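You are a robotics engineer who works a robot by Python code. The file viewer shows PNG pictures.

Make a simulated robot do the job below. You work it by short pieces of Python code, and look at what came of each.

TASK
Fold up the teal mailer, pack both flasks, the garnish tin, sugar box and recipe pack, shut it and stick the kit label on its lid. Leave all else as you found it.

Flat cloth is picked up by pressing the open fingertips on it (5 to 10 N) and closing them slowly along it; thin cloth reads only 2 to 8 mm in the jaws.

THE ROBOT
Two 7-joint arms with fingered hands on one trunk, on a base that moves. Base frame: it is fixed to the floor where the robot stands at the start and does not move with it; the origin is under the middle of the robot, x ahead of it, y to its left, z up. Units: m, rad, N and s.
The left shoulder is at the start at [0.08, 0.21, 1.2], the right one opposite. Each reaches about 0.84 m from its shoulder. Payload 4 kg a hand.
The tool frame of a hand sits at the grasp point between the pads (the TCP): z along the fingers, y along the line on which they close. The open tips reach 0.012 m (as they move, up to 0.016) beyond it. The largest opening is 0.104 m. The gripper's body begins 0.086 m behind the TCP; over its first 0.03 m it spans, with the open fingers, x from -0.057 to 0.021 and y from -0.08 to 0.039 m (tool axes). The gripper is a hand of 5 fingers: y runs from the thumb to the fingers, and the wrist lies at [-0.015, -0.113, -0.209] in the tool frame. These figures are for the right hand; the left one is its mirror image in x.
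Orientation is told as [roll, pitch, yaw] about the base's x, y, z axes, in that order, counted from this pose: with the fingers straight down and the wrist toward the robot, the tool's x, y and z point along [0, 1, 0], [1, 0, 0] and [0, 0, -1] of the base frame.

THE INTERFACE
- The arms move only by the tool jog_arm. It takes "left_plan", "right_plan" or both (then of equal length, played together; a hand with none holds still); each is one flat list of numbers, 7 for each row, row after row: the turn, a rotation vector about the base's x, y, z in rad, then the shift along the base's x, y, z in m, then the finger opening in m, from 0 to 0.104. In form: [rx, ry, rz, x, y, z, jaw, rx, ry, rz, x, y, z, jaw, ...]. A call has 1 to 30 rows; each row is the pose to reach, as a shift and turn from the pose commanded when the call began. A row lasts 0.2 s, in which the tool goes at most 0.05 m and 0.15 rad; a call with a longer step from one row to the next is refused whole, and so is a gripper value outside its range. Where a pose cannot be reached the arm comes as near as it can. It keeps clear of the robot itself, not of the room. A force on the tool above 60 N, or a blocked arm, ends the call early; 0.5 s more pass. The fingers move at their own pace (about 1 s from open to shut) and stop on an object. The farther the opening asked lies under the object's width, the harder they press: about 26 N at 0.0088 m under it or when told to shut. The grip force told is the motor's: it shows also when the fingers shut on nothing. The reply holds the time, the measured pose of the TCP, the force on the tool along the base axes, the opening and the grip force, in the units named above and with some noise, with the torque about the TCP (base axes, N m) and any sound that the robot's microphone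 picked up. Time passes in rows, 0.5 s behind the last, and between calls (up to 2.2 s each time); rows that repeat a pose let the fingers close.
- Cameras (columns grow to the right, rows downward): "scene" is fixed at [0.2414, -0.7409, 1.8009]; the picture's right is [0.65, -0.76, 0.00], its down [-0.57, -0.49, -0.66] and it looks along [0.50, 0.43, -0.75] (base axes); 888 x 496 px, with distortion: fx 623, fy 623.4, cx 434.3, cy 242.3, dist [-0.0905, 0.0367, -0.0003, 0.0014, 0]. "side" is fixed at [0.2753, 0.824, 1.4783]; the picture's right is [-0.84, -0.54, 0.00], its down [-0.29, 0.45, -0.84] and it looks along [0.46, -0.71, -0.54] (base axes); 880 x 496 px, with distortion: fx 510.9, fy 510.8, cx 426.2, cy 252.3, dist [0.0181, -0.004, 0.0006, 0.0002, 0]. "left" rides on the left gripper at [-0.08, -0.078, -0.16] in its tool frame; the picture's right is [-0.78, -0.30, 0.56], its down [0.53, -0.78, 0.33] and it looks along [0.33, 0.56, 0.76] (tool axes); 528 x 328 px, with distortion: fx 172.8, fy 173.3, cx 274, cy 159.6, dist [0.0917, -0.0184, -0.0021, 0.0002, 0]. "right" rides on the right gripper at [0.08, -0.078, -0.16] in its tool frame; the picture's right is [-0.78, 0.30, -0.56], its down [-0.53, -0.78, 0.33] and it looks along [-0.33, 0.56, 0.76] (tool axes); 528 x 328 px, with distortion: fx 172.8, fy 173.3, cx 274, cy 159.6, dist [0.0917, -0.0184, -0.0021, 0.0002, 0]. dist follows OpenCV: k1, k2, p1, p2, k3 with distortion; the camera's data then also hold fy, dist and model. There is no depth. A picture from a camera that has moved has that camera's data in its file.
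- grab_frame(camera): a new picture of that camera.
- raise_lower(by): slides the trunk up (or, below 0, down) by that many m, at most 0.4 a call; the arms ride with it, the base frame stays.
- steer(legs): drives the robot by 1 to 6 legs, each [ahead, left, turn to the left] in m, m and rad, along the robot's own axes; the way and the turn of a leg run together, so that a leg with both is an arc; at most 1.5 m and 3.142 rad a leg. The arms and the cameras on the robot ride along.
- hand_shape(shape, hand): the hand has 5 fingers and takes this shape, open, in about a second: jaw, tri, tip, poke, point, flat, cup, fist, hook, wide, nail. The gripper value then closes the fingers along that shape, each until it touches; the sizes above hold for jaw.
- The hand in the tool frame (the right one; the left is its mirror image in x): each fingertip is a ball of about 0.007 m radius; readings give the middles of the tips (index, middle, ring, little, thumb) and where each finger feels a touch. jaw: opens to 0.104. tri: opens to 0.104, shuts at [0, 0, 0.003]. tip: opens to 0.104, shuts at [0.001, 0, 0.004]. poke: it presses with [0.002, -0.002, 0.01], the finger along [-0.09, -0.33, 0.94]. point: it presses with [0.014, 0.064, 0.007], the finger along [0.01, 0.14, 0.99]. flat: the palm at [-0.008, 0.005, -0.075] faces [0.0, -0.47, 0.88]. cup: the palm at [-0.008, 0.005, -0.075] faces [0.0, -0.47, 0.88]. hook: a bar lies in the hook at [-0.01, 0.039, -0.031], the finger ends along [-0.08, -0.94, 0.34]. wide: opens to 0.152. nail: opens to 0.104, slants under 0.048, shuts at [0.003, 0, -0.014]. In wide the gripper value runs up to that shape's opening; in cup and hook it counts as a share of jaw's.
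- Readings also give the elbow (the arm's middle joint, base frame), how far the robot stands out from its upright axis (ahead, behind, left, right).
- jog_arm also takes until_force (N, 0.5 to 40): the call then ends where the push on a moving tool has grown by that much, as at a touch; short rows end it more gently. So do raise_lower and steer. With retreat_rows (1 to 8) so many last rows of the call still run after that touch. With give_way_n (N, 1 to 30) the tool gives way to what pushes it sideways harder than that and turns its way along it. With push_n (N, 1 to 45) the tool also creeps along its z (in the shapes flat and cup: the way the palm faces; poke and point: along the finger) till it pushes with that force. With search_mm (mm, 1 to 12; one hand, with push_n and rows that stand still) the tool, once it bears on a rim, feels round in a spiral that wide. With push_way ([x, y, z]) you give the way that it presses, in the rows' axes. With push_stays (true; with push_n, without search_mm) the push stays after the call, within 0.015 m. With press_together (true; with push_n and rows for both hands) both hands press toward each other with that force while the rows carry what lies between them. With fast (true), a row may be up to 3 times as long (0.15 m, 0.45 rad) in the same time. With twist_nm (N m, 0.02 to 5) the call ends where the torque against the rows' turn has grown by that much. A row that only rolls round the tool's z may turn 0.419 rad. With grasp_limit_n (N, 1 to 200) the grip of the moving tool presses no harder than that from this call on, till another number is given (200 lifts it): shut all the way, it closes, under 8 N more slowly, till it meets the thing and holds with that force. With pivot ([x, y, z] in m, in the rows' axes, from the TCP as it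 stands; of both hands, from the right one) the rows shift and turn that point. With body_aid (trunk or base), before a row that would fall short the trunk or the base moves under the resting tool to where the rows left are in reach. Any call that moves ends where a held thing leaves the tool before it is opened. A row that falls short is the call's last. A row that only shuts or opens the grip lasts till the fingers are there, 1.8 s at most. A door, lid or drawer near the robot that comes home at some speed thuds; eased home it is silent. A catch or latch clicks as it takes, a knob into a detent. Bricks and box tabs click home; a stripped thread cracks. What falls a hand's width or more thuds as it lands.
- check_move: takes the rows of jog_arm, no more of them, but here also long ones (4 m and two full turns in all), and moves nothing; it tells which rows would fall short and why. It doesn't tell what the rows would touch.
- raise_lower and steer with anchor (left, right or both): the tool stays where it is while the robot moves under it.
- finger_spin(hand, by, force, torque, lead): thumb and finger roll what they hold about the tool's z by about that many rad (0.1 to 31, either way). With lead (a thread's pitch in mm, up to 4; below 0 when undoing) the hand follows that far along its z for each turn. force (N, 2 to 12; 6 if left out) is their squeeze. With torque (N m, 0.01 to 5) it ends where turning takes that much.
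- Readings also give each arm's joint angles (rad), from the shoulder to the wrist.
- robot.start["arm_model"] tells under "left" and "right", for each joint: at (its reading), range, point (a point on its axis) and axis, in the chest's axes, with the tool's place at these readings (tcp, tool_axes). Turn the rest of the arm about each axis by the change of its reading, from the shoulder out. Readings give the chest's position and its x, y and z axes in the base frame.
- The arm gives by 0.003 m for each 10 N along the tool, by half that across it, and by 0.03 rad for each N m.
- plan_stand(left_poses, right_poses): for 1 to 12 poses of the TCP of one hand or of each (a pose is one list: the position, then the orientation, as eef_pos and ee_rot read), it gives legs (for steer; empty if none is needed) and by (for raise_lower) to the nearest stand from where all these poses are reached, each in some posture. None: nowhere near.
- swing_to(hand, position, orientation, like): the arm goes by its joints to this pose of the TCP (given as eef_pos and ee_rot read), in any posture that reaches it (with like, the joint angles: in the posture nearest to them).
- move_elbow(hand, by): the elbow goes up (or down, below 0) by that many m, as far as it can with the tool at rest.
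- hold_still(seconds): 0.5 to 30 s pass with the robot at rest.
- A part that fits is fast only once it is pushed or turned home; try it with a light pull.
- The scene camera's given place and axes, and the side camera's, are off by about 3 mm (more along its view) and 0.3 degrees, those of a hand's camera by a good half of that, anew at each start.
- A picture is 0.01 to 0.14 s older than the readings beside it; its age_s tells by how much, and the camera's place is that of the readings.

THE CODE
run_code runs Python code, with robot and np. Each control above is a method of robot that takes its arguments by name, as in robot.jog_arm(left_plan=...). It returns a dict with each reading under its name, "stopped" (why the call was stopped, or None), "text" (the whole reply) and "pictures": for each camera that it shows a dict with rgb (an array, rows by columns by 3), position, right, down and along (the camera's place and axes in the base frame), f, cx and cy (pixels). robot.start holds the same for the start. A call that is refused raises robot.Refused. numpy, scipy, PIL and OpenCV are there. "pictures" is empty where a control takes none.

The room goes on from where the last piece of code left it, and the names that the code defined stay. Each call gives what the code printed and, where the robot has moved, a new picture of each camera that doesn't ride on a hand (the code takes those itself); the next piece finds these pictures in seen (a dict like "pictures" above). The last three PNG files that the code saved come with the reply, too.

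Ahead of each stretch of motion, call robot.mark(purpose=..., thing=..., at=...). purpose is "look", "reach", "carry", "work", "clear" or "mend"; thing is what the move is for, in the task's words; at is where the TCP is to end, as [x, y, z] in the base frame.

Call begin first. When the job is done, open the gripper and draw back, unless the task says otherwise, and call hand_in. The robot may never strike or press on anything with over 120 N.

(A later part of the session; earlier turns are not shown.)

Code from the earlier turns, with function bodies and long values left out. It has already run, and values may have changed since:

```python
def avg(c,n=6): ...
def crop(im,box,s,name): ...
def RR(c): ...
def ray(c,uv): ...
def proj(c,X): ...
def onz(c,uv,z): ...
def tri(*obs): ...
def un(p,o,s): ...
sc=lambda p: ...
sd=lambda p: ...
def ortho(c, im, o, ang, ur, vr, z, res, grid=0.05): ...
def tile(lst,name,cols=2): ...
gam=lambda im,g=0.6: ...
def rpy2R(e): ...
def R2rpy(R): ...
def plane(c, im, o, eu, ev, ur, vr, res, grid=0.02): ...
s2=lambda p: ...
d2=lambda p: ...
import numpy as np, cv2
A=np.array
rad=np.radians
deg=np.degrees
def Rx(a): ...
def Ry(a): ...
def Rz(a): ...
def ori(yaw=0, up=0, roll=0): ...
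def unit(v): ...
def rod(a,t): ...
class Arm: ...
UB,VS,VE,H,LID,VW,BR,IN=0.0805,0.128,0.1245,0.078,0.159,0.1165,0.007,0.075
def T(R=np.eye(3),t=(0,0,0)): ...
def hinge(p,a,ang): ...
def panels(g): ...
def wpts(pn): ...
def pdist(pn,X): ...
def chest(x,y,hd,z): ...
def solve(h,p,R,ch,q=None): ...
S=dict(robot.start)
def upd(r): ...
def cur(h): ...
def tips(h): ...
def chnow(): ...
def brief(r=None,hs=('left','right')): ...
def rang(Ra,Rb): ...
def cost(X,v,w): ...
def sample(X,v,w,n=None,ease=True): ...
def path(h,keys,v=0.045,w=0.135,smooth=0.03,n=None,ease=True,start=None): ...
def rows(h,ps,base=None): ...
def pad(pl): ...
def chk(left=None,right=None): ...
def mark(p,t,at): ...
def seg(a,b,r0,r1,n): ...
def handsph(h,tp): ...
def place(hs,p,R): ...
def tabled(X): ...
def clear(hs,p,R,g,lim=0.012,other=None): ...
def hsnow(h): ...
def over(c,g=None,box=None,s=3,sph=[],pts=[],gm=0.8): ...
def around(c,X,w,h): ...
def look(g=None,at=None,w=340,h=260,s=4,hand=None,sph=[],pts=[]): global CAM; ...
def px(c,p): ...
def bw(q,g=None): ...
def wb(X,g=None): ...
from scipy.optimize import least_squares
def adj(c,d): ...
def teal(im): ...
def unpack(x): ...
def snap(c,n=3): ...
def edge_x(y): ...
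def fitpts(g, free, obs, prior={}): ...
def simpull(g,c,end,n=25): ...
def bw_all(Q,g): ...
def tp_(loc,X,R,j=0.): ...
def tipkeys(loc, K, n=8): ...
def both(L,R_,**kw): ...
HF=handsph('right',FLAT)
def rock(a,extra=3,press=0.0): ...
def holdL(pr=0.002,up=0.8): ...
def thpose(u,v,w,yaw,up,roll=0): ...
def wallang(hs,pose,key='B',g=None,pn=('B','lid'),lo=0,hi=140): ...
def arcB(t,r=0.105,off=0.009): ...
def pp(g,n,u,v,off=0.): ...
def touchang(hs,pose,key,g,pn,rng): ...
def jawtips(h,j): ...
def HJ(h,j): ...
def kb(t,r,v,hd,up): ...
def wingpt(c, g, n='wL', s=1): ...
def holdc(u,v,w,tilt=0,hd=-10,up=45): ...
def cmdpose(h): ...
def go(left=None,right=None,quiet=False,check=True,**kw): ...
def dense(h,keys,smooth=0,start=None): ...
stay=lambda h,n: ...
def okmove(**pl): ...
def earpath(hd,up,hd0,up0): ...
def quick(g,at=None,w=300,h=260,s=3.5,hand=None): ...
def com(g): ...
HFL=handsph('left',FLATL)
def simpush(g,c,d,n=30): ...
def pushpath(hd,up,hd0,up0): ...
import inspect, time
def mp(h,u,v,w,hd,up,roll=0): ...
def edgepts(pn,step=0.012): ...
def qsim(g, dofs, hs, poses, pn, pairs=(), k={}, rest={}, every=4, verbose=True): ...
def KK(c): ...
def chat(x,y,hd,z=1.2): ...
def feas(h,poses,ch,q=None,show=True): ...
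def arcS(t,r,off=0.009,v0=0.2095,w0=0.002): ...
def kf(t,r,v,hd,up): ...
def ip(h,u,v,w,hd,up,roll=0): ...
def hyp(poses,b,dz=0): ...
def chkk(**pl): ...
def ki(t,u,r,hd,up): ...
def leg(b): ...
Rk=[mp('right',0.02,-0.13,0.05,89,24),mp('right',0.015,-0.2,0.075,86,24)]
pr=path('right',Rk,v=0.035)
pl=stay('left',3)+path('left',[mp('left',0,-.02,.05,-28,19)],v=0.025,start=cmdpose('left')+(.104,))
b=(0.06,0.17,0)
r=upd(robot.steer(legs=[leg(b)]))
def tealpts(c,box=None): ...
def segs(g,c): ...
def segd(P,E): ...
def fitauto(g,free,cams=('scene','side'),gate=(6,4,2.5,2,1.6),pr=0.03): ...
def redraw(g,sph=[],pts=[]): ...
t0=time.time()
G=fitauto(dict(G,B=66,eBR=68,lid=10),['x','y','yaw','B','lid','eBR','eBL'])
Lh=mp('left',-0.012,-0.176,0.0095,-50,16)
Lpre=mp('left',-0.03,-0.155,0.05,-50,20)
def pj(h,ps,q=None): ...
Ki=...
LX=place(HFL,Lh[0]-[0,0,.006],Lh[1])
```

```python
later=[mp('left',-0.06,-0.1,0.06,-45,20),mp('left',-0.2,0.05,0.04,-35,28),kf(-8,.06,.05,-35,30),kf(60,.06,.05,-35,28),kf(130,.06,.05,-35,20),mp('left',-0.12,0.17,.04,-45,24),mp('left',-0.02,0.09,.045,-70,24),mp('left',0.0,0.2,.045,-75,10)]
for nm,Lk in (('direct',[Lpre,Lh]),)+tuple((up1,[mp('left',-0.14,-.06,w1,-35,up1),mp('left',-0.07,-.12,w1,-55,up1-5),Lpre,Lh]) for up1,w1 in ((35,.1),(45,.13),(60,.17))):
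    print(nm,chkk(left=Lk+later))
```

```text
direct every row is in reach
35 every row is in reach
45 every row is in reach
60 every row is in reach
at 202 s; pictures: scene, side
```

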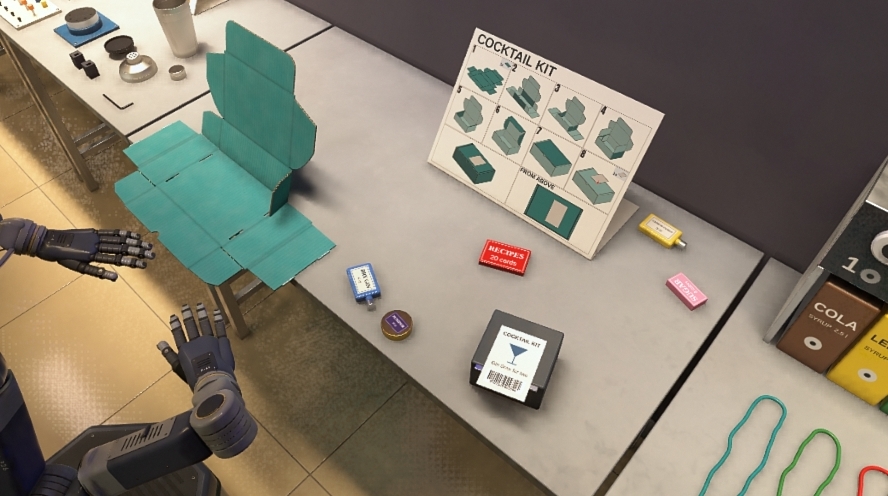

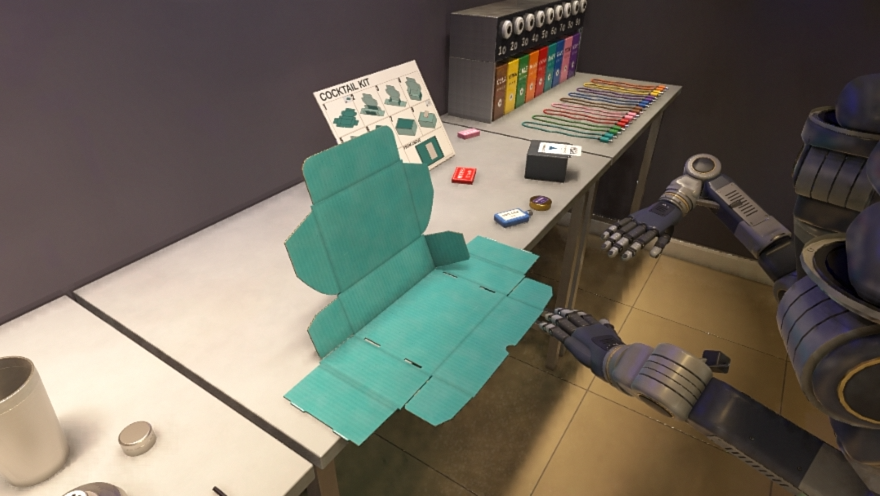

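```python
Lk=[mp('left',-0.11,-.11,.085,-47,28),Lpre]
Rk=[ip('right',-0.15,-0.27,0.01,30,27),Ki[0]]
l,r_=both(Lk,Rk,smooth=0.04)
for a,b_ in zip(l,r_):
    c=clear(HFL,a[0],a[1],G,0.015)+'|'+clear(HF,b_[0],b_[1],G,0.015,other=place(HFL,a[0],a[1]))
    if len(c)>1: print(c)
mark('reach','teal mailer',Lh[0])
go(left=l,right=r_);print(S['left_joint angles'],S['left_elbow'],S['right_joint angles'],S['right_elbow'])
```

```text
t 204.9 stopped: None
  left [0.5521, 0.1204, 0.8771] [0.003, -0.354, -0.916] F [-0.5, 0.2, 0.2] T [0.01, -0.01, 0.0] op 0.0001 g 0.1
  right [0.4594, -0.0723, 0.7999] [-0.007, -0.473, 0.137] F [-0.4, -0.8, -0.2] T [0.02, 0.02, 0.0] op 0.0958 g 0.1
  > left joints allow a turn about the tool's z of: [5.411, -0.175]
  > right joints allow a turn about the tool's z of: [1.047, -4.887]
[0.176, 0.309, -0.63, 1.689, -2.541, 1.014, 2.683] [0.2163, 0.4039, 0.9114] [1.553, -0.639, -0.511, 1.96, 0.852, -1.166, -1.585] [0.1264, 0.154, 0.9702]
at 205 s; pictures: scene, side
```

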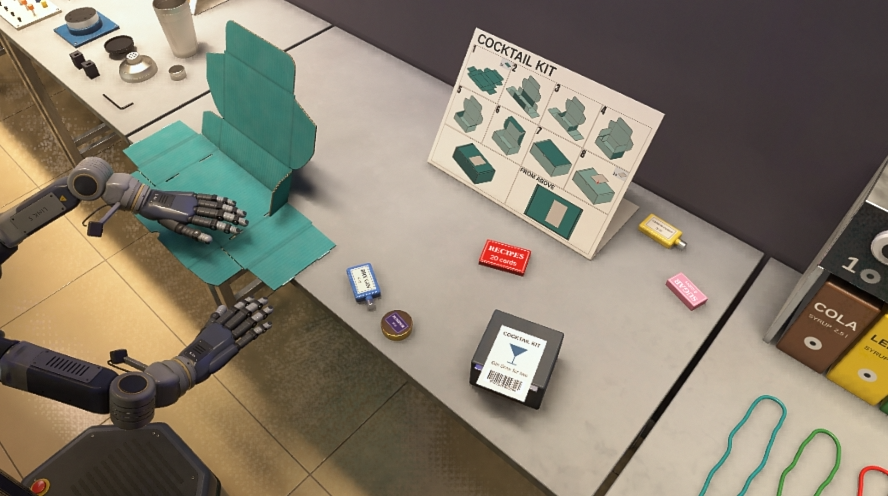

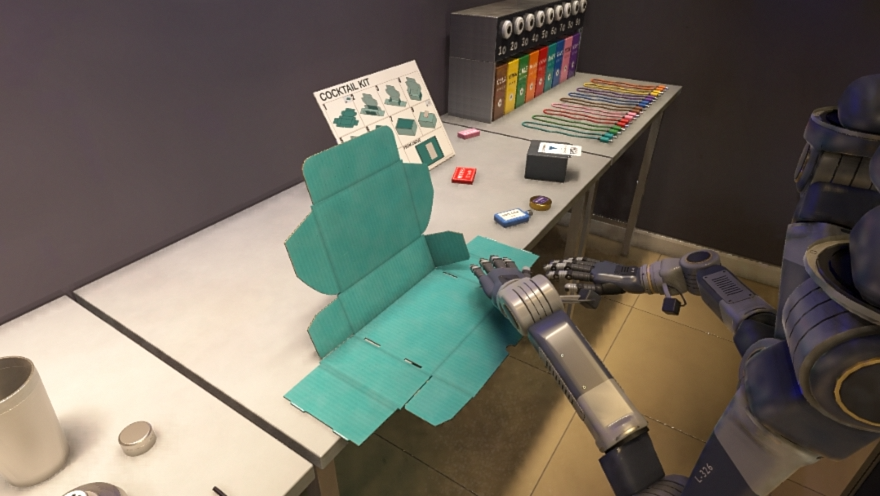

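```python
Lh=mp('left',-0.005,-0.176,0.0095,-50,16);print(clear(HFL,Lh[0],Lh[1],G,0.015))
mark('reach','teal mailer',Lh[0])
l,r_=both([mp('left',-0.012,-0.17,0.022,-50,17),Lh],[Ki[1]],v=0.02,smooth=0.01)
go(left=l,right=r_,quiet=True)
mark('work','teal mailer',Ki[-1][0])
go(left=stay('left',7),push_n=9,push_way=[0,0,-1],push_stays=True,check=False)
print(wb(tips('left')).round(3),wb(tips('right')).round(3))
go(right=path('right',Ki[2:6],v=0.013,smooth=0.01))
look(dict(G,iR=90))
```

```text
bot-litT:9 eFR-thD:13 eBR-ringT:13 sR-midT:2 table-midT:4
t 208.2 stopped: None
  left [0.5773, 0.099, 0.8347] [0.008, -0.309, -0.917] F [0.6, -0.1, 8.1] T [-0.47, -0.49, -0.01] op 0.0001 g 0.0
  right [0.5079, -0.0692, 0.801] [-0.001, -0.467, 0.123] F [-0.9, -0.2, -0.4] T [-0.01, -0.01, -0.03] op 0.0958 g 0.0
  > left_mean force: [-0.26, 0.46, 4.4]
  > left_still pressing with: 9
  > left_touch: [[-0.0127, 0.0949, -0.0208], [0.0114, 0.1056, -0.0161], [0.0332, 0.0967, -0.0191], -, -]
  > right_mean force: [0.31, -0.02, 0.02]
  > left joints allow a turn about the tool's z of: [5.585, -0.175]
[[-0.029 -0.183  0.007]
 [-0.004 -0.177  0.007]
 [ 0.007 -0.156  0.008]
 [ 0.008 -0.123  0.012]
 [-0.08  -0.168  0.015]] [[-0.063 -0.257 -0.016]
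 [-0.048 -0.279 -0.014]
 [-0.055 -0.302 -0.015]
 [-0.076 -0.327 -0.014]
 [-0.114 -0.237 -0.013]]
t 210.3 stopped: None
  left [0.5783, 0.0988, 0.8346] [0.004, -0.314, -0.916] F [1.8, -0.2, 9.5] T [-0.61, -0.62, 0.02] op 0.0959 g 0.0
  right [0.543, -0.0595, 0.8732] [0.009, -0.471, 0.523] F [-0.2, -1.3, -1.6] T [0.06, 0.05, -0.09] op 0.0958 g 0.1
  > left_still pressing with: 9
  > left_touch: [[-0.0121, 0.0933, -0.019], [0.0114, 0.1044, -0.0149], [0.0323, 0.096, -0.0176], -, -]
  > right_touch: [[0.0166, 0.1039, -0.0257], -, -, -, -]
  > right joints allow a turn about the tool's z of: [1.745, -3.316]
at 211 s; pictures: scene, side, a.png, b.png, c.png
```

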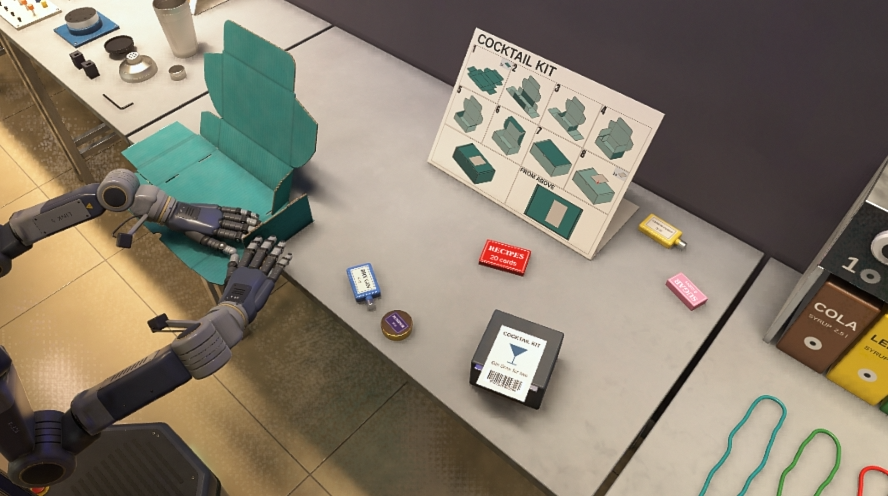

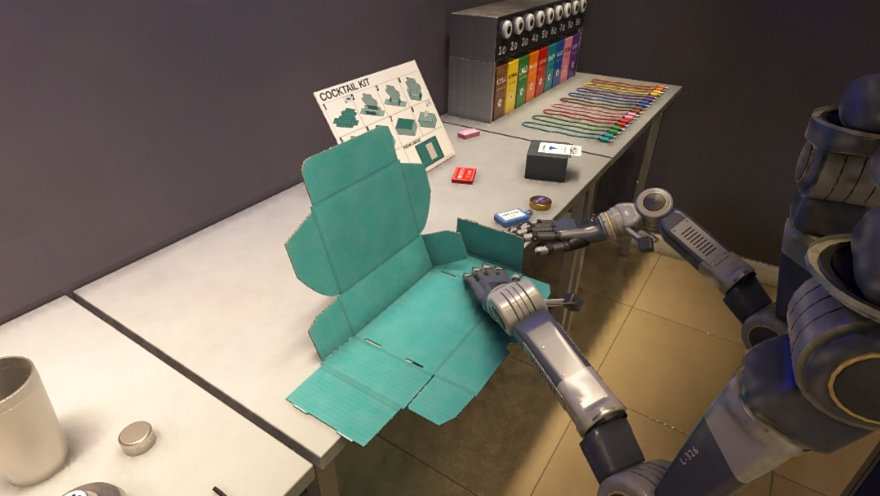

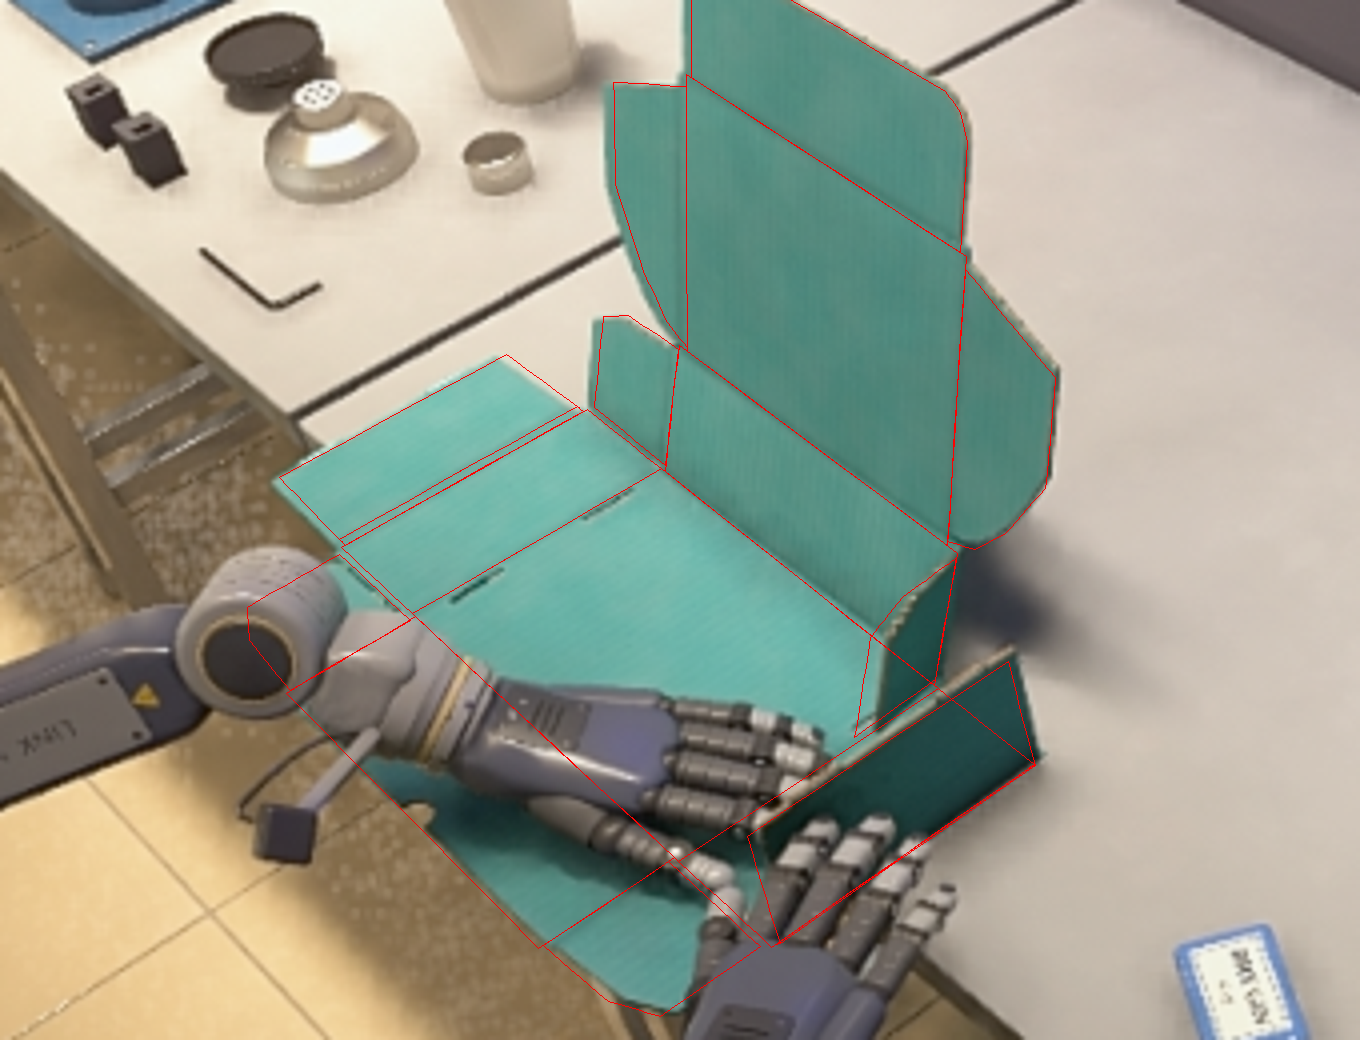

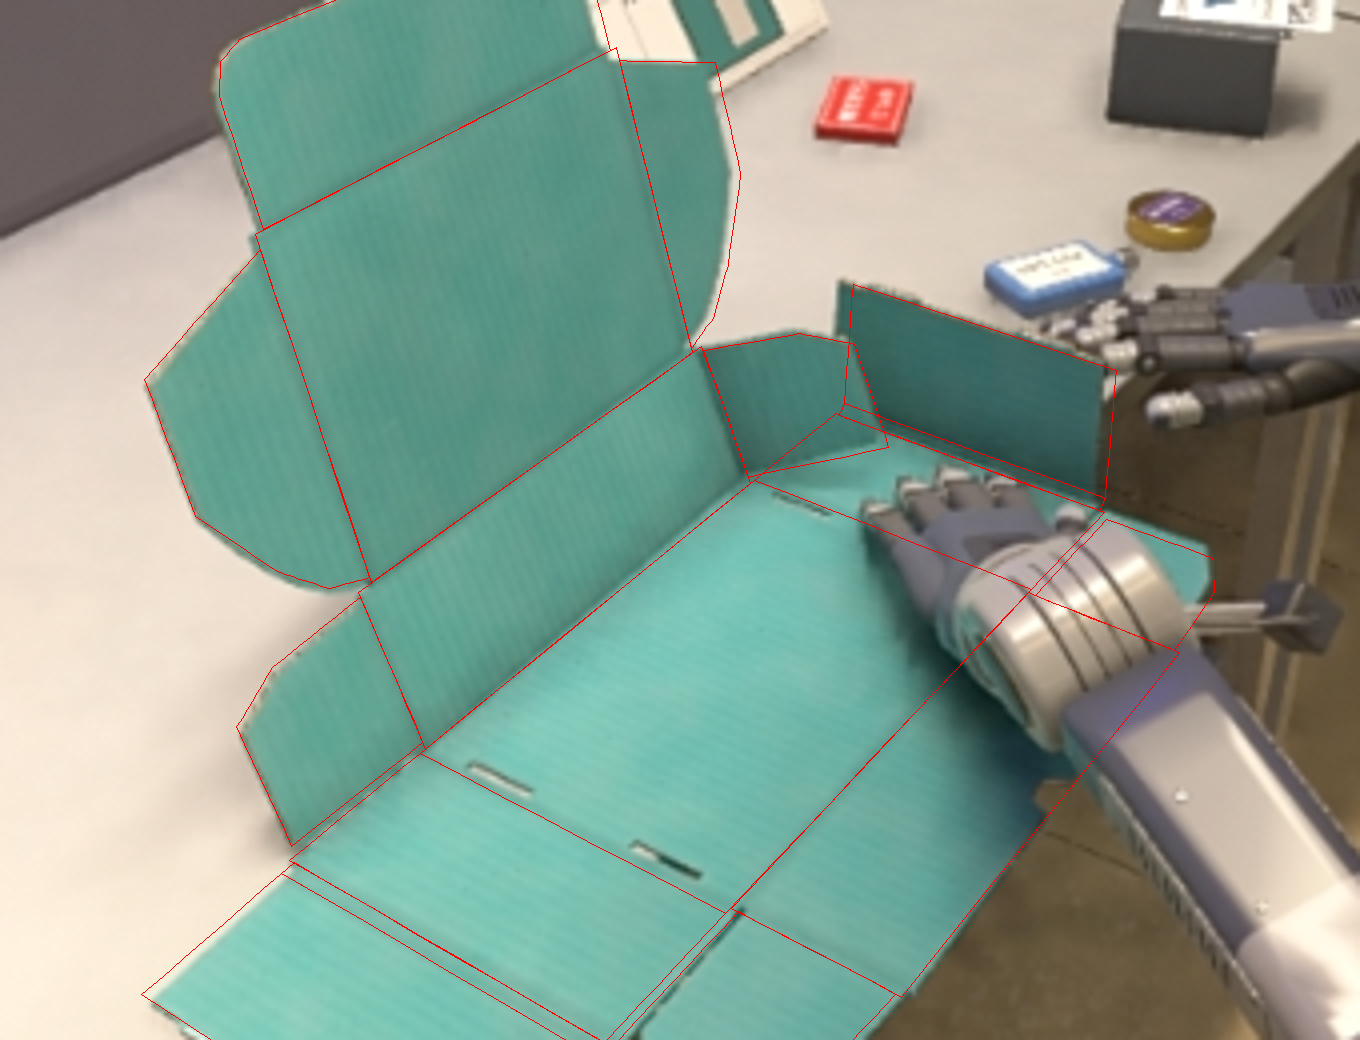

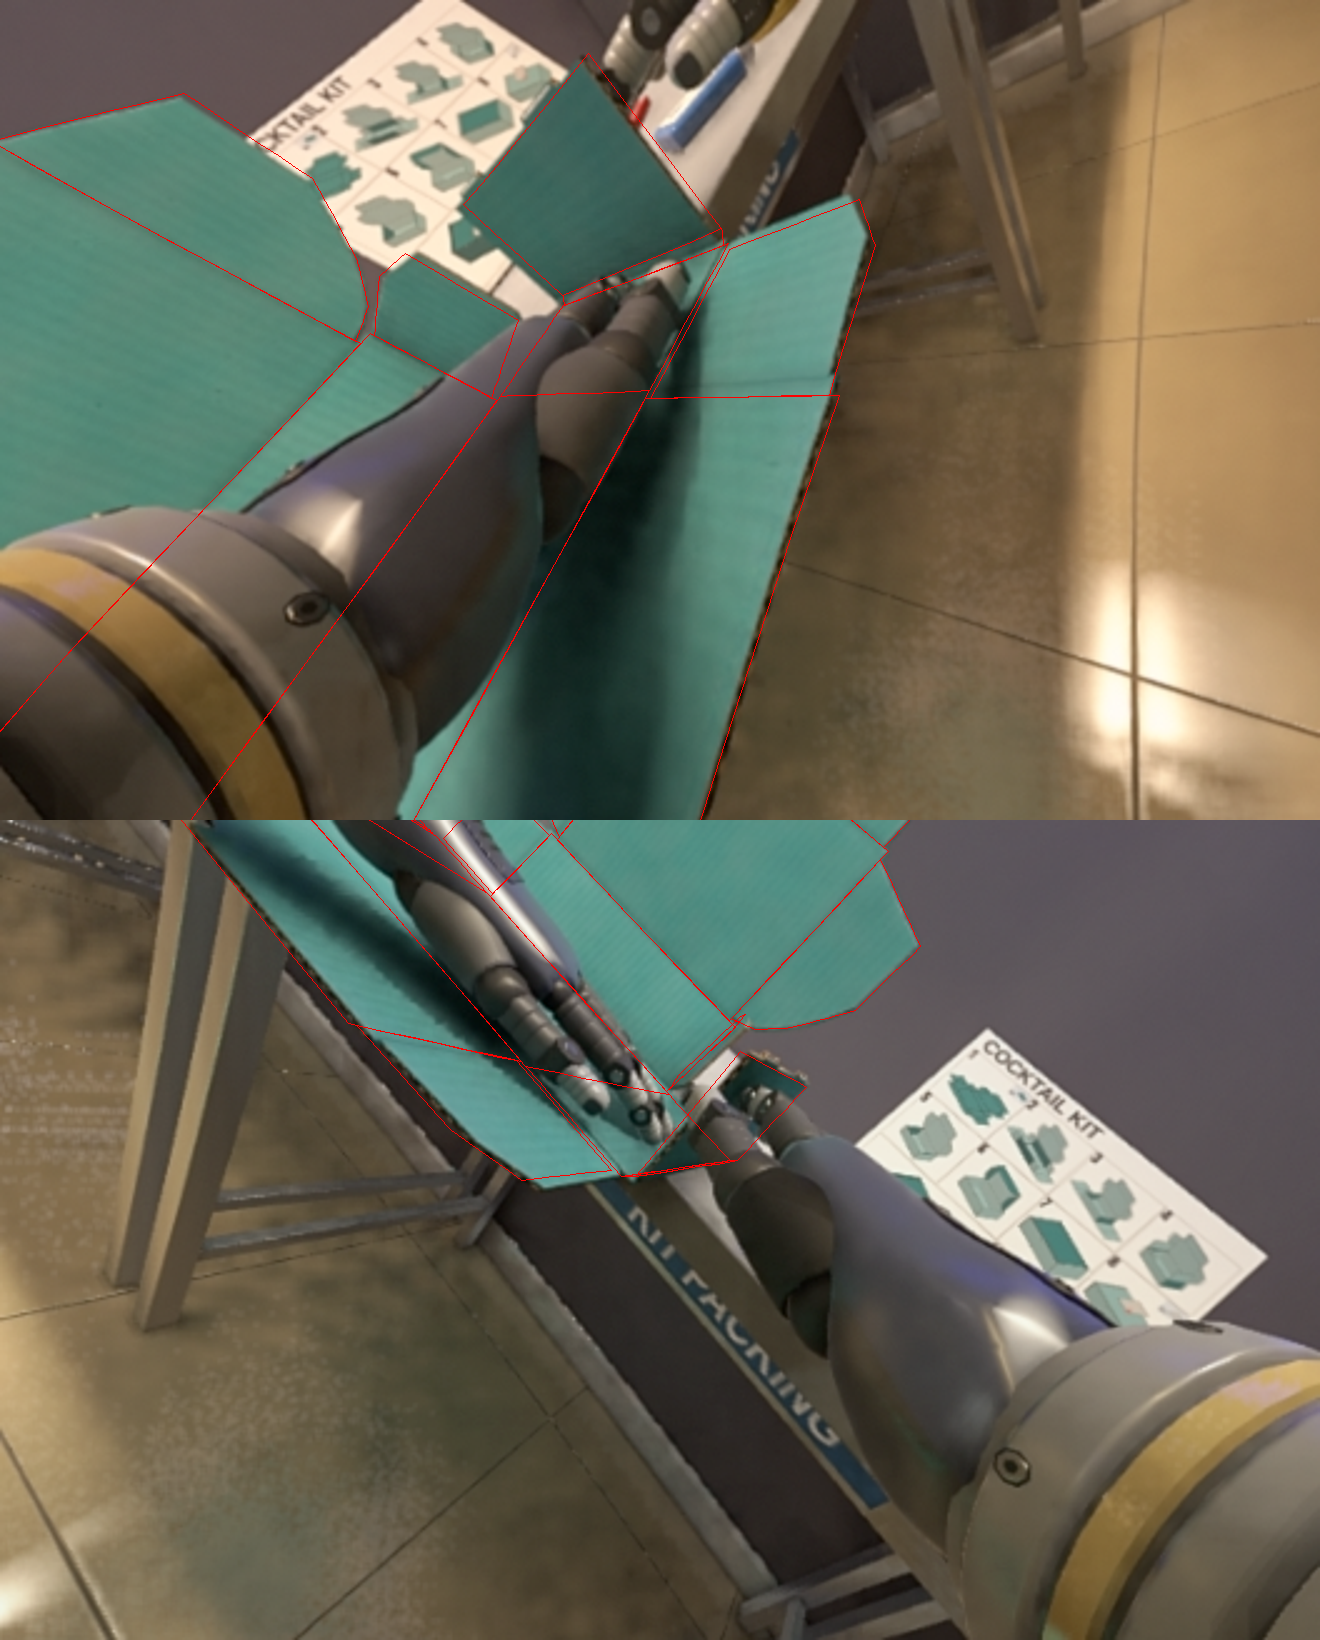

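```python
G=fitauto(dict(G,iR=90),['x','y','yaw','B','lid','eBR','iR']);Y=G['yaw']
K=[ki(115,-0.045,.055,39,25),ki(142,-0.045,.055,42,22)]
LX=place(hsnow('left'),*cur('left'))
for k in K: print(clear(HF,k[0],k[1],dict(G,iR=170),0.015,other=LX))
go(right=path('right',K,v=0.012,smooth=0.01)+[K[-1]]*3)
look(dict(G,iR=142))
```

```text
{'x': 0.6565, 'y': 0.2056, 'yaw': -1.2, 'B': 67.2, 'lid': 7.1, 'eBR': 67.5, 'iR': 90.8} inliers {'scene': (410, 662), 'side': (571, 791)}


t 212.7 stopped: None
  left [0.5784, 0.0989, 0.8348] [0.004, -0.314, -0.916] F [0.6, -0.5, 10.4] T [-0.61, -0.59, 0.05] op 0.0959 g 0.1
  right [0.555, -0.0274, 0.8671] [0.003, -0.39, 0.715] F [-1.2, -1.4, 2.0] T [0.15, -0.09, -0.02] op 0.0958 g 0.1
  > left_mean force: [0.78, -0.6, 9.4]
  > left_still pressing with: 9
  > left_touch: [[-0.012, 0.0946, -0.0194], [0.0102, 0.106, -0.0152], [0.032, 0.0962, -0.0174], -, -]
  > right_mean force: [0.02, -0.69, 1.85]
  > right_touch: [[0.0154, 0.0976, -0.02], -, -, -, -]
  > right joints allow a turn about the tool's z of: [2.269, -2.967]
at 213 s; pictures: scene, side, a.png, b.png, c.png
```

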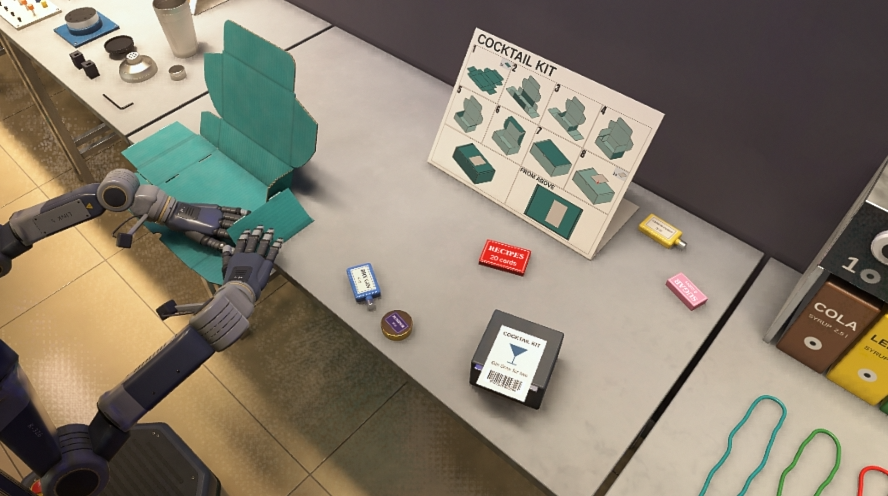

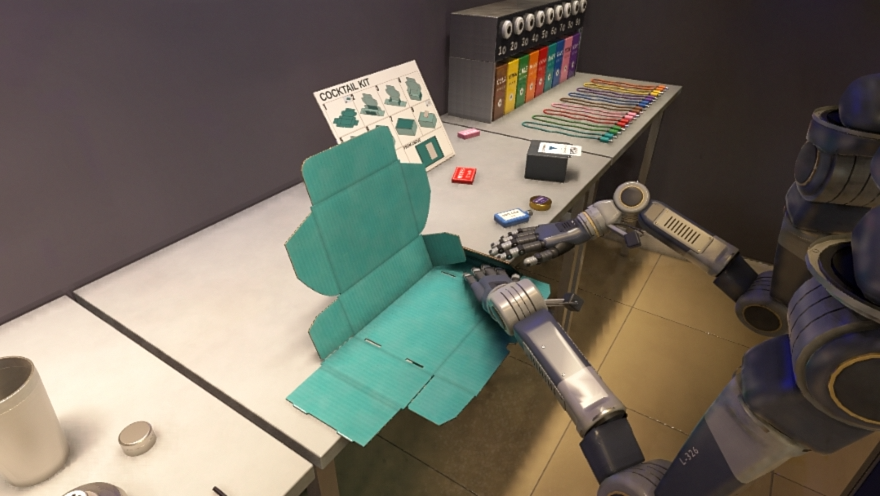

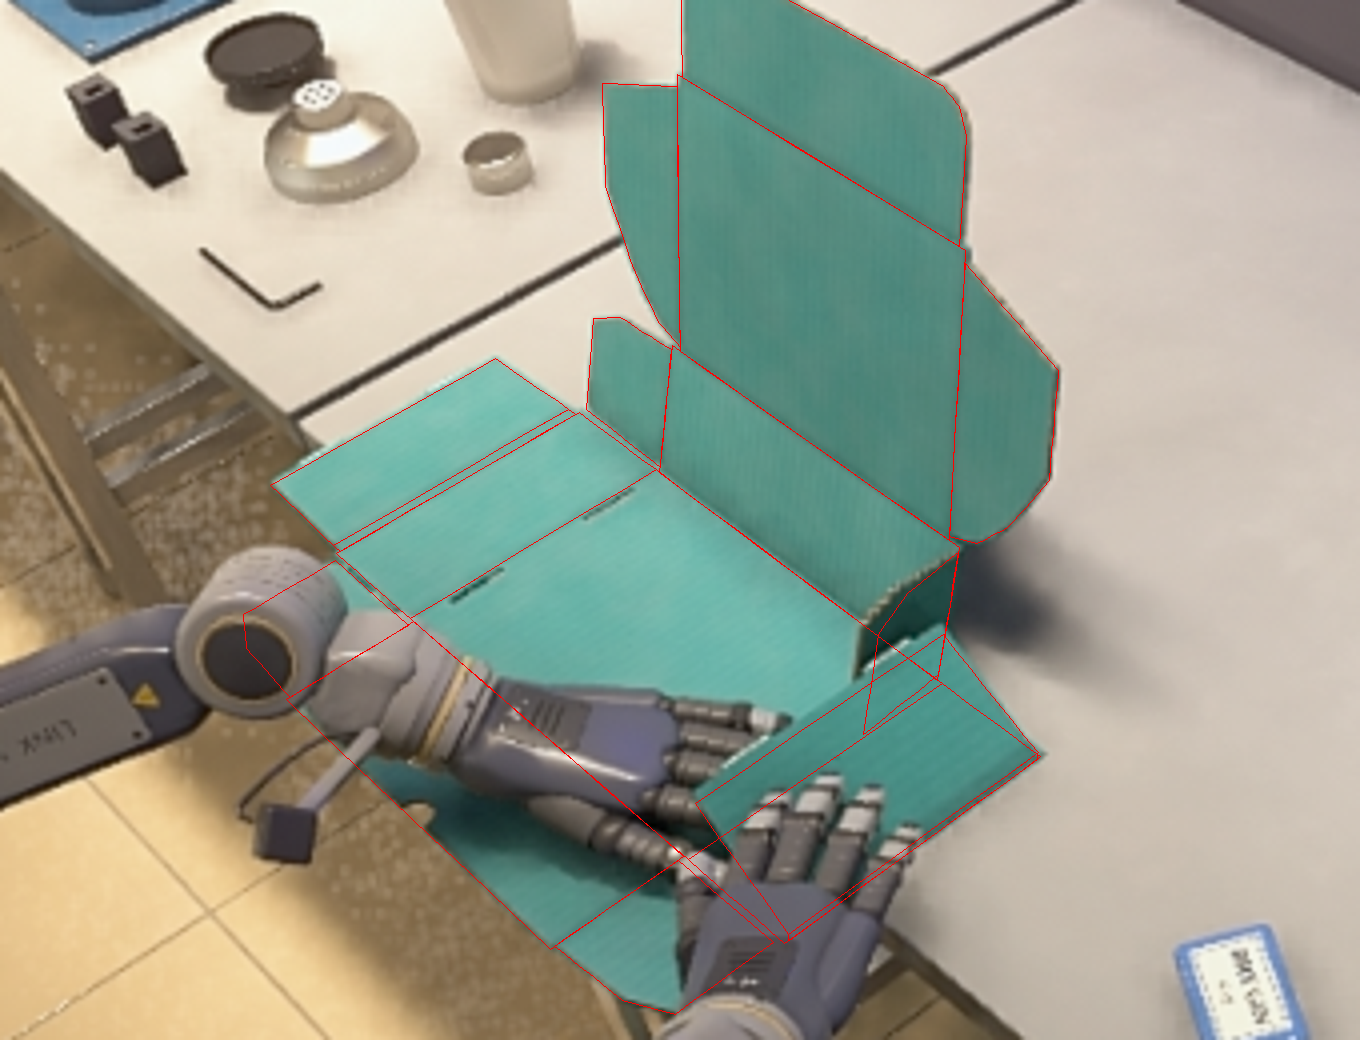

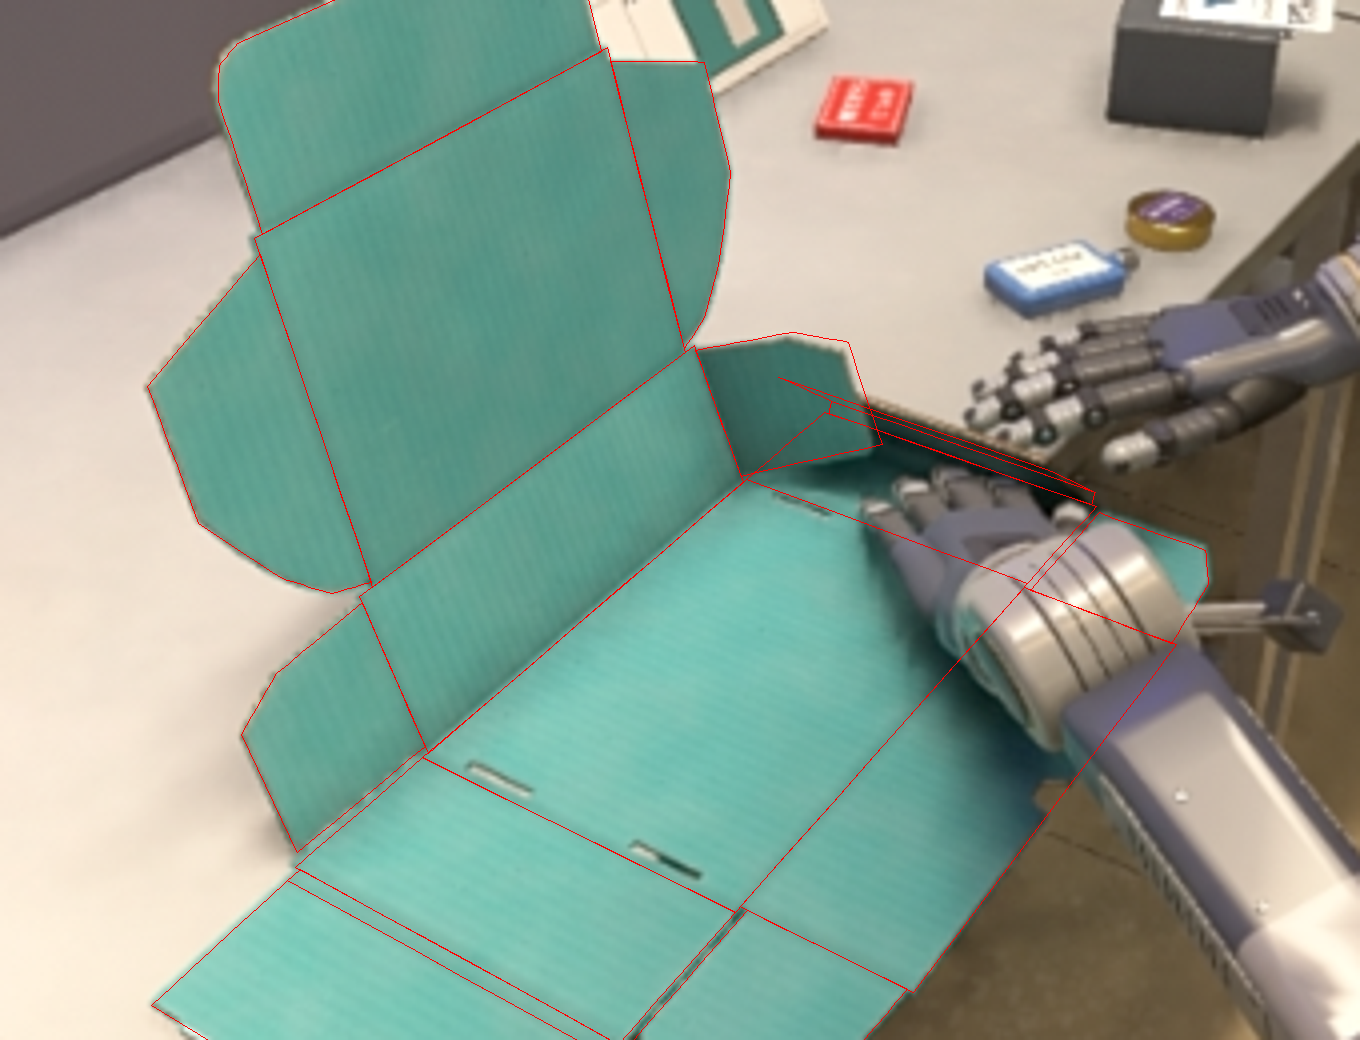

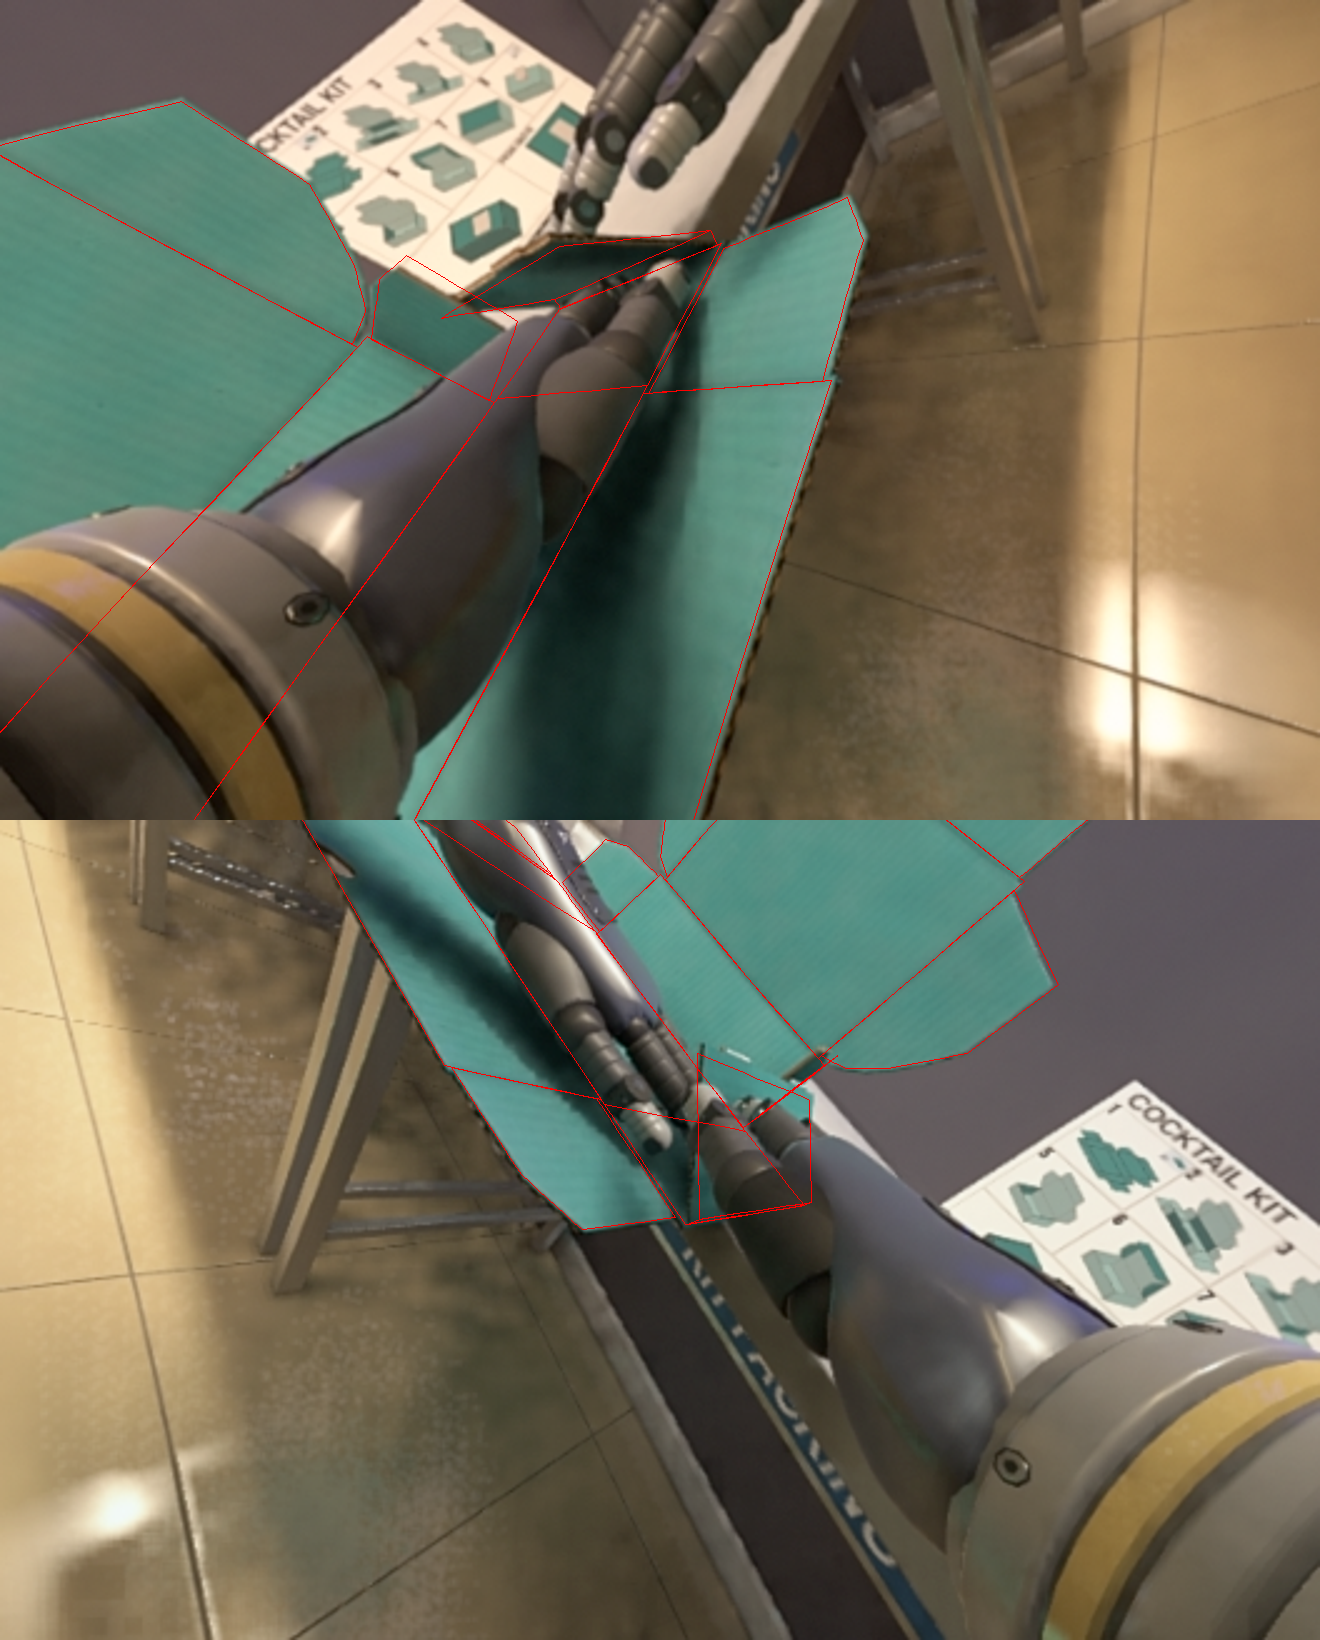

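```python
G.update(iR=72)
def kf(t,r,v,hd,up):
    t=rad(t);return mp('left',-(UB+r*np.cos(t)+.009*np.sin(t)),v,r*np.sin(t)-.009*np.cos(t),hd,up)
Kf=[mp('left',-0.19,0.085,-0.022,-40,30),mp('left',-0.142,0.055,-0.022,-40,30),kf(15,.062,.055,-40,30),kf(45,.062,.055,-40,29),kf(75,.062,.055,-40,27),kf(105,.062,.055,-40,24),kf(132,.062,.055,-40,20)]
g=qsim(G,['F','eFL'],HFL,path('left',Kf[1:],v=0.003,ease=False,smooth=0.01,start=Kf[0]),['F','eFL'],every=8,k={'eFL':.2})
JC=A([-.004,0.001,.004])
def hold(h,u,v,w,hd,up):
    m=A([-1,1,1]) if h=='left' else 1
    return tp_(JC*m,bw([u,v,w]),ori(Y+hd,up),0.)
Rh=hold('right',0.003,-0.025,0.0095,80,5)
RX=place(HJ('right',0),*Rh[:2]);print(wb(RX[[11,23,35,47,58],:3]).round(3))
for F_ in (90,120,135): print(F_,clear(HJ('right',0),Rh[0],Rh[1],dict(G,F=F_),0.02))
for k in Kf: print(clear(HFL,k[0],k[1],None,0.02,other=RX))
b=(0.14,0.2,-1)
Lout=[mp('left',-0.04,-0.12,0.04,-48,20),mp('left',-0.26,0.08,0.05,-40,28)]
Rout=[ki(100,-0.045,.055,38,25),ki(55,-0.045,.06,36,27),ip('right',-0.06,-0.27,0.15,55,15),hold('right',-0.08,-0.08,0.15,78,5)]
print(chkk(left=Lout+hyp(Kf,b)));print(chkk(right=Rout+hyp([Rh],b)))
```

```text
0 {'F': 0, 'eFL': 0} 
8 {'F': 0, 'eFL': 0} 
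16 {'F': 5, 'eFL': 0} F-litP:0.2
24 {'F': 21, 'eFL': 0} F-litP:0.7
32 {'F': 36, 'eFL': 0} F-litD:1.1
40 {'F': 57, 'eFL': 0} F-ringT:2.4
48 {'F': 79, 'eFL': 0} F-ringT:3.3
56 {'F': 102, 'eFL': 0} F-ringT:4.0
64 {'F': 125, 'eFL': 0} F-ringT:4.7
67 {'F': 134, 'eFL': 0} F-ringT:4.8
[[-0.006 -0.017  0.01 ]
 [ 0.011 -0.02   0.01 ]
 [ 0.027 -0.022  0.014]
 [ 0.042 -0.024  0.026]
 [-0.003 -0.033  0.01 ]]
90 bot-thT:1 table-thT:4
120 bot-thT:1 table-thT:4
135 bot-thT:1 F-thP:7 table-thT:4







every row is in reach
right hand would fall short: row 5 (row 5: the arm would meet the other arm; short by 0.06 m and 0.017 rad; the last pose is in reach with the trunk moved by 0.05 m; with body_aid the robot looks for a place from which the rows are in reach)
at 213 s; pictures: scene, side
```

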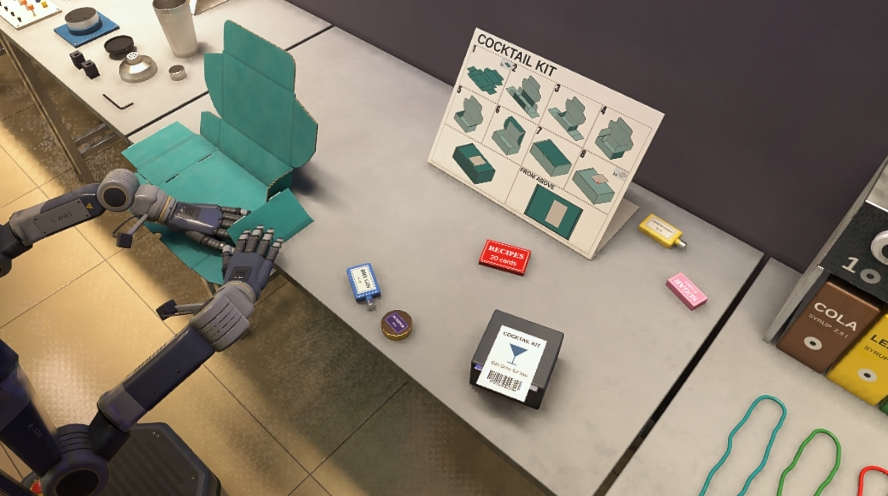

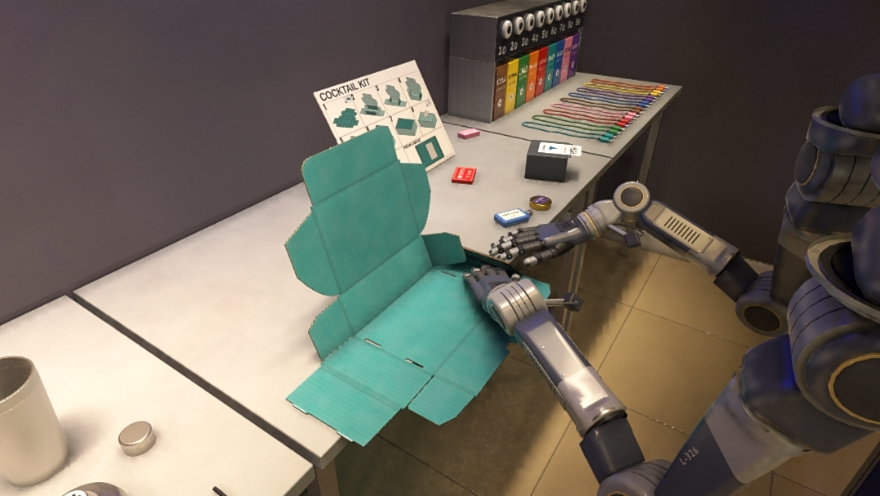

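```python
mark('clear','teal mailer',Rout[2][0])
go(right=path('right',Rout[:2],v=0.02,smooth=0.01,start=cmdpose('right')+(.104,)),quiet=True)
Lk=[mp('left',-0.03,-0.14,0.04,-48,18),mp('left',-0.14,-0.03,0.06,-44,24),mp('left',-0.29,0.055,0.03,-39,29)]
Rk=[ip('right',-0.06,-0.285,0.10,45,20),hold('right',-0.09,-0.22,0.13,68,10),hold('right',-0.085,-0.075,0.125,80,5)]
Rk=[(p,R,.104) for p,R,j in Rk]
n=max(len(path('left',Lk)),len(path('right',Rk)))
l=path('left',Lk,n=n,start=cmdpose('left')+(.104,));r_=path('right',Rk,n=n)
for a,b_ in zip(l,r_):
    c=clear(HFL,a[0],a[1],G,0.012)+'|'+clear(HF,b_[0],b_[1],G,0.015,other=place(HFL,a[0],a[1]))
    if len(c)>1: print(c)
print(okmove(left=l,right=r_))
look(G)
```

```text
sR-midT:8 table-midT:11|
(True, 'every row is in reach')
at 214 s; pictures: scene, side, a.png, b.png, c.png
```

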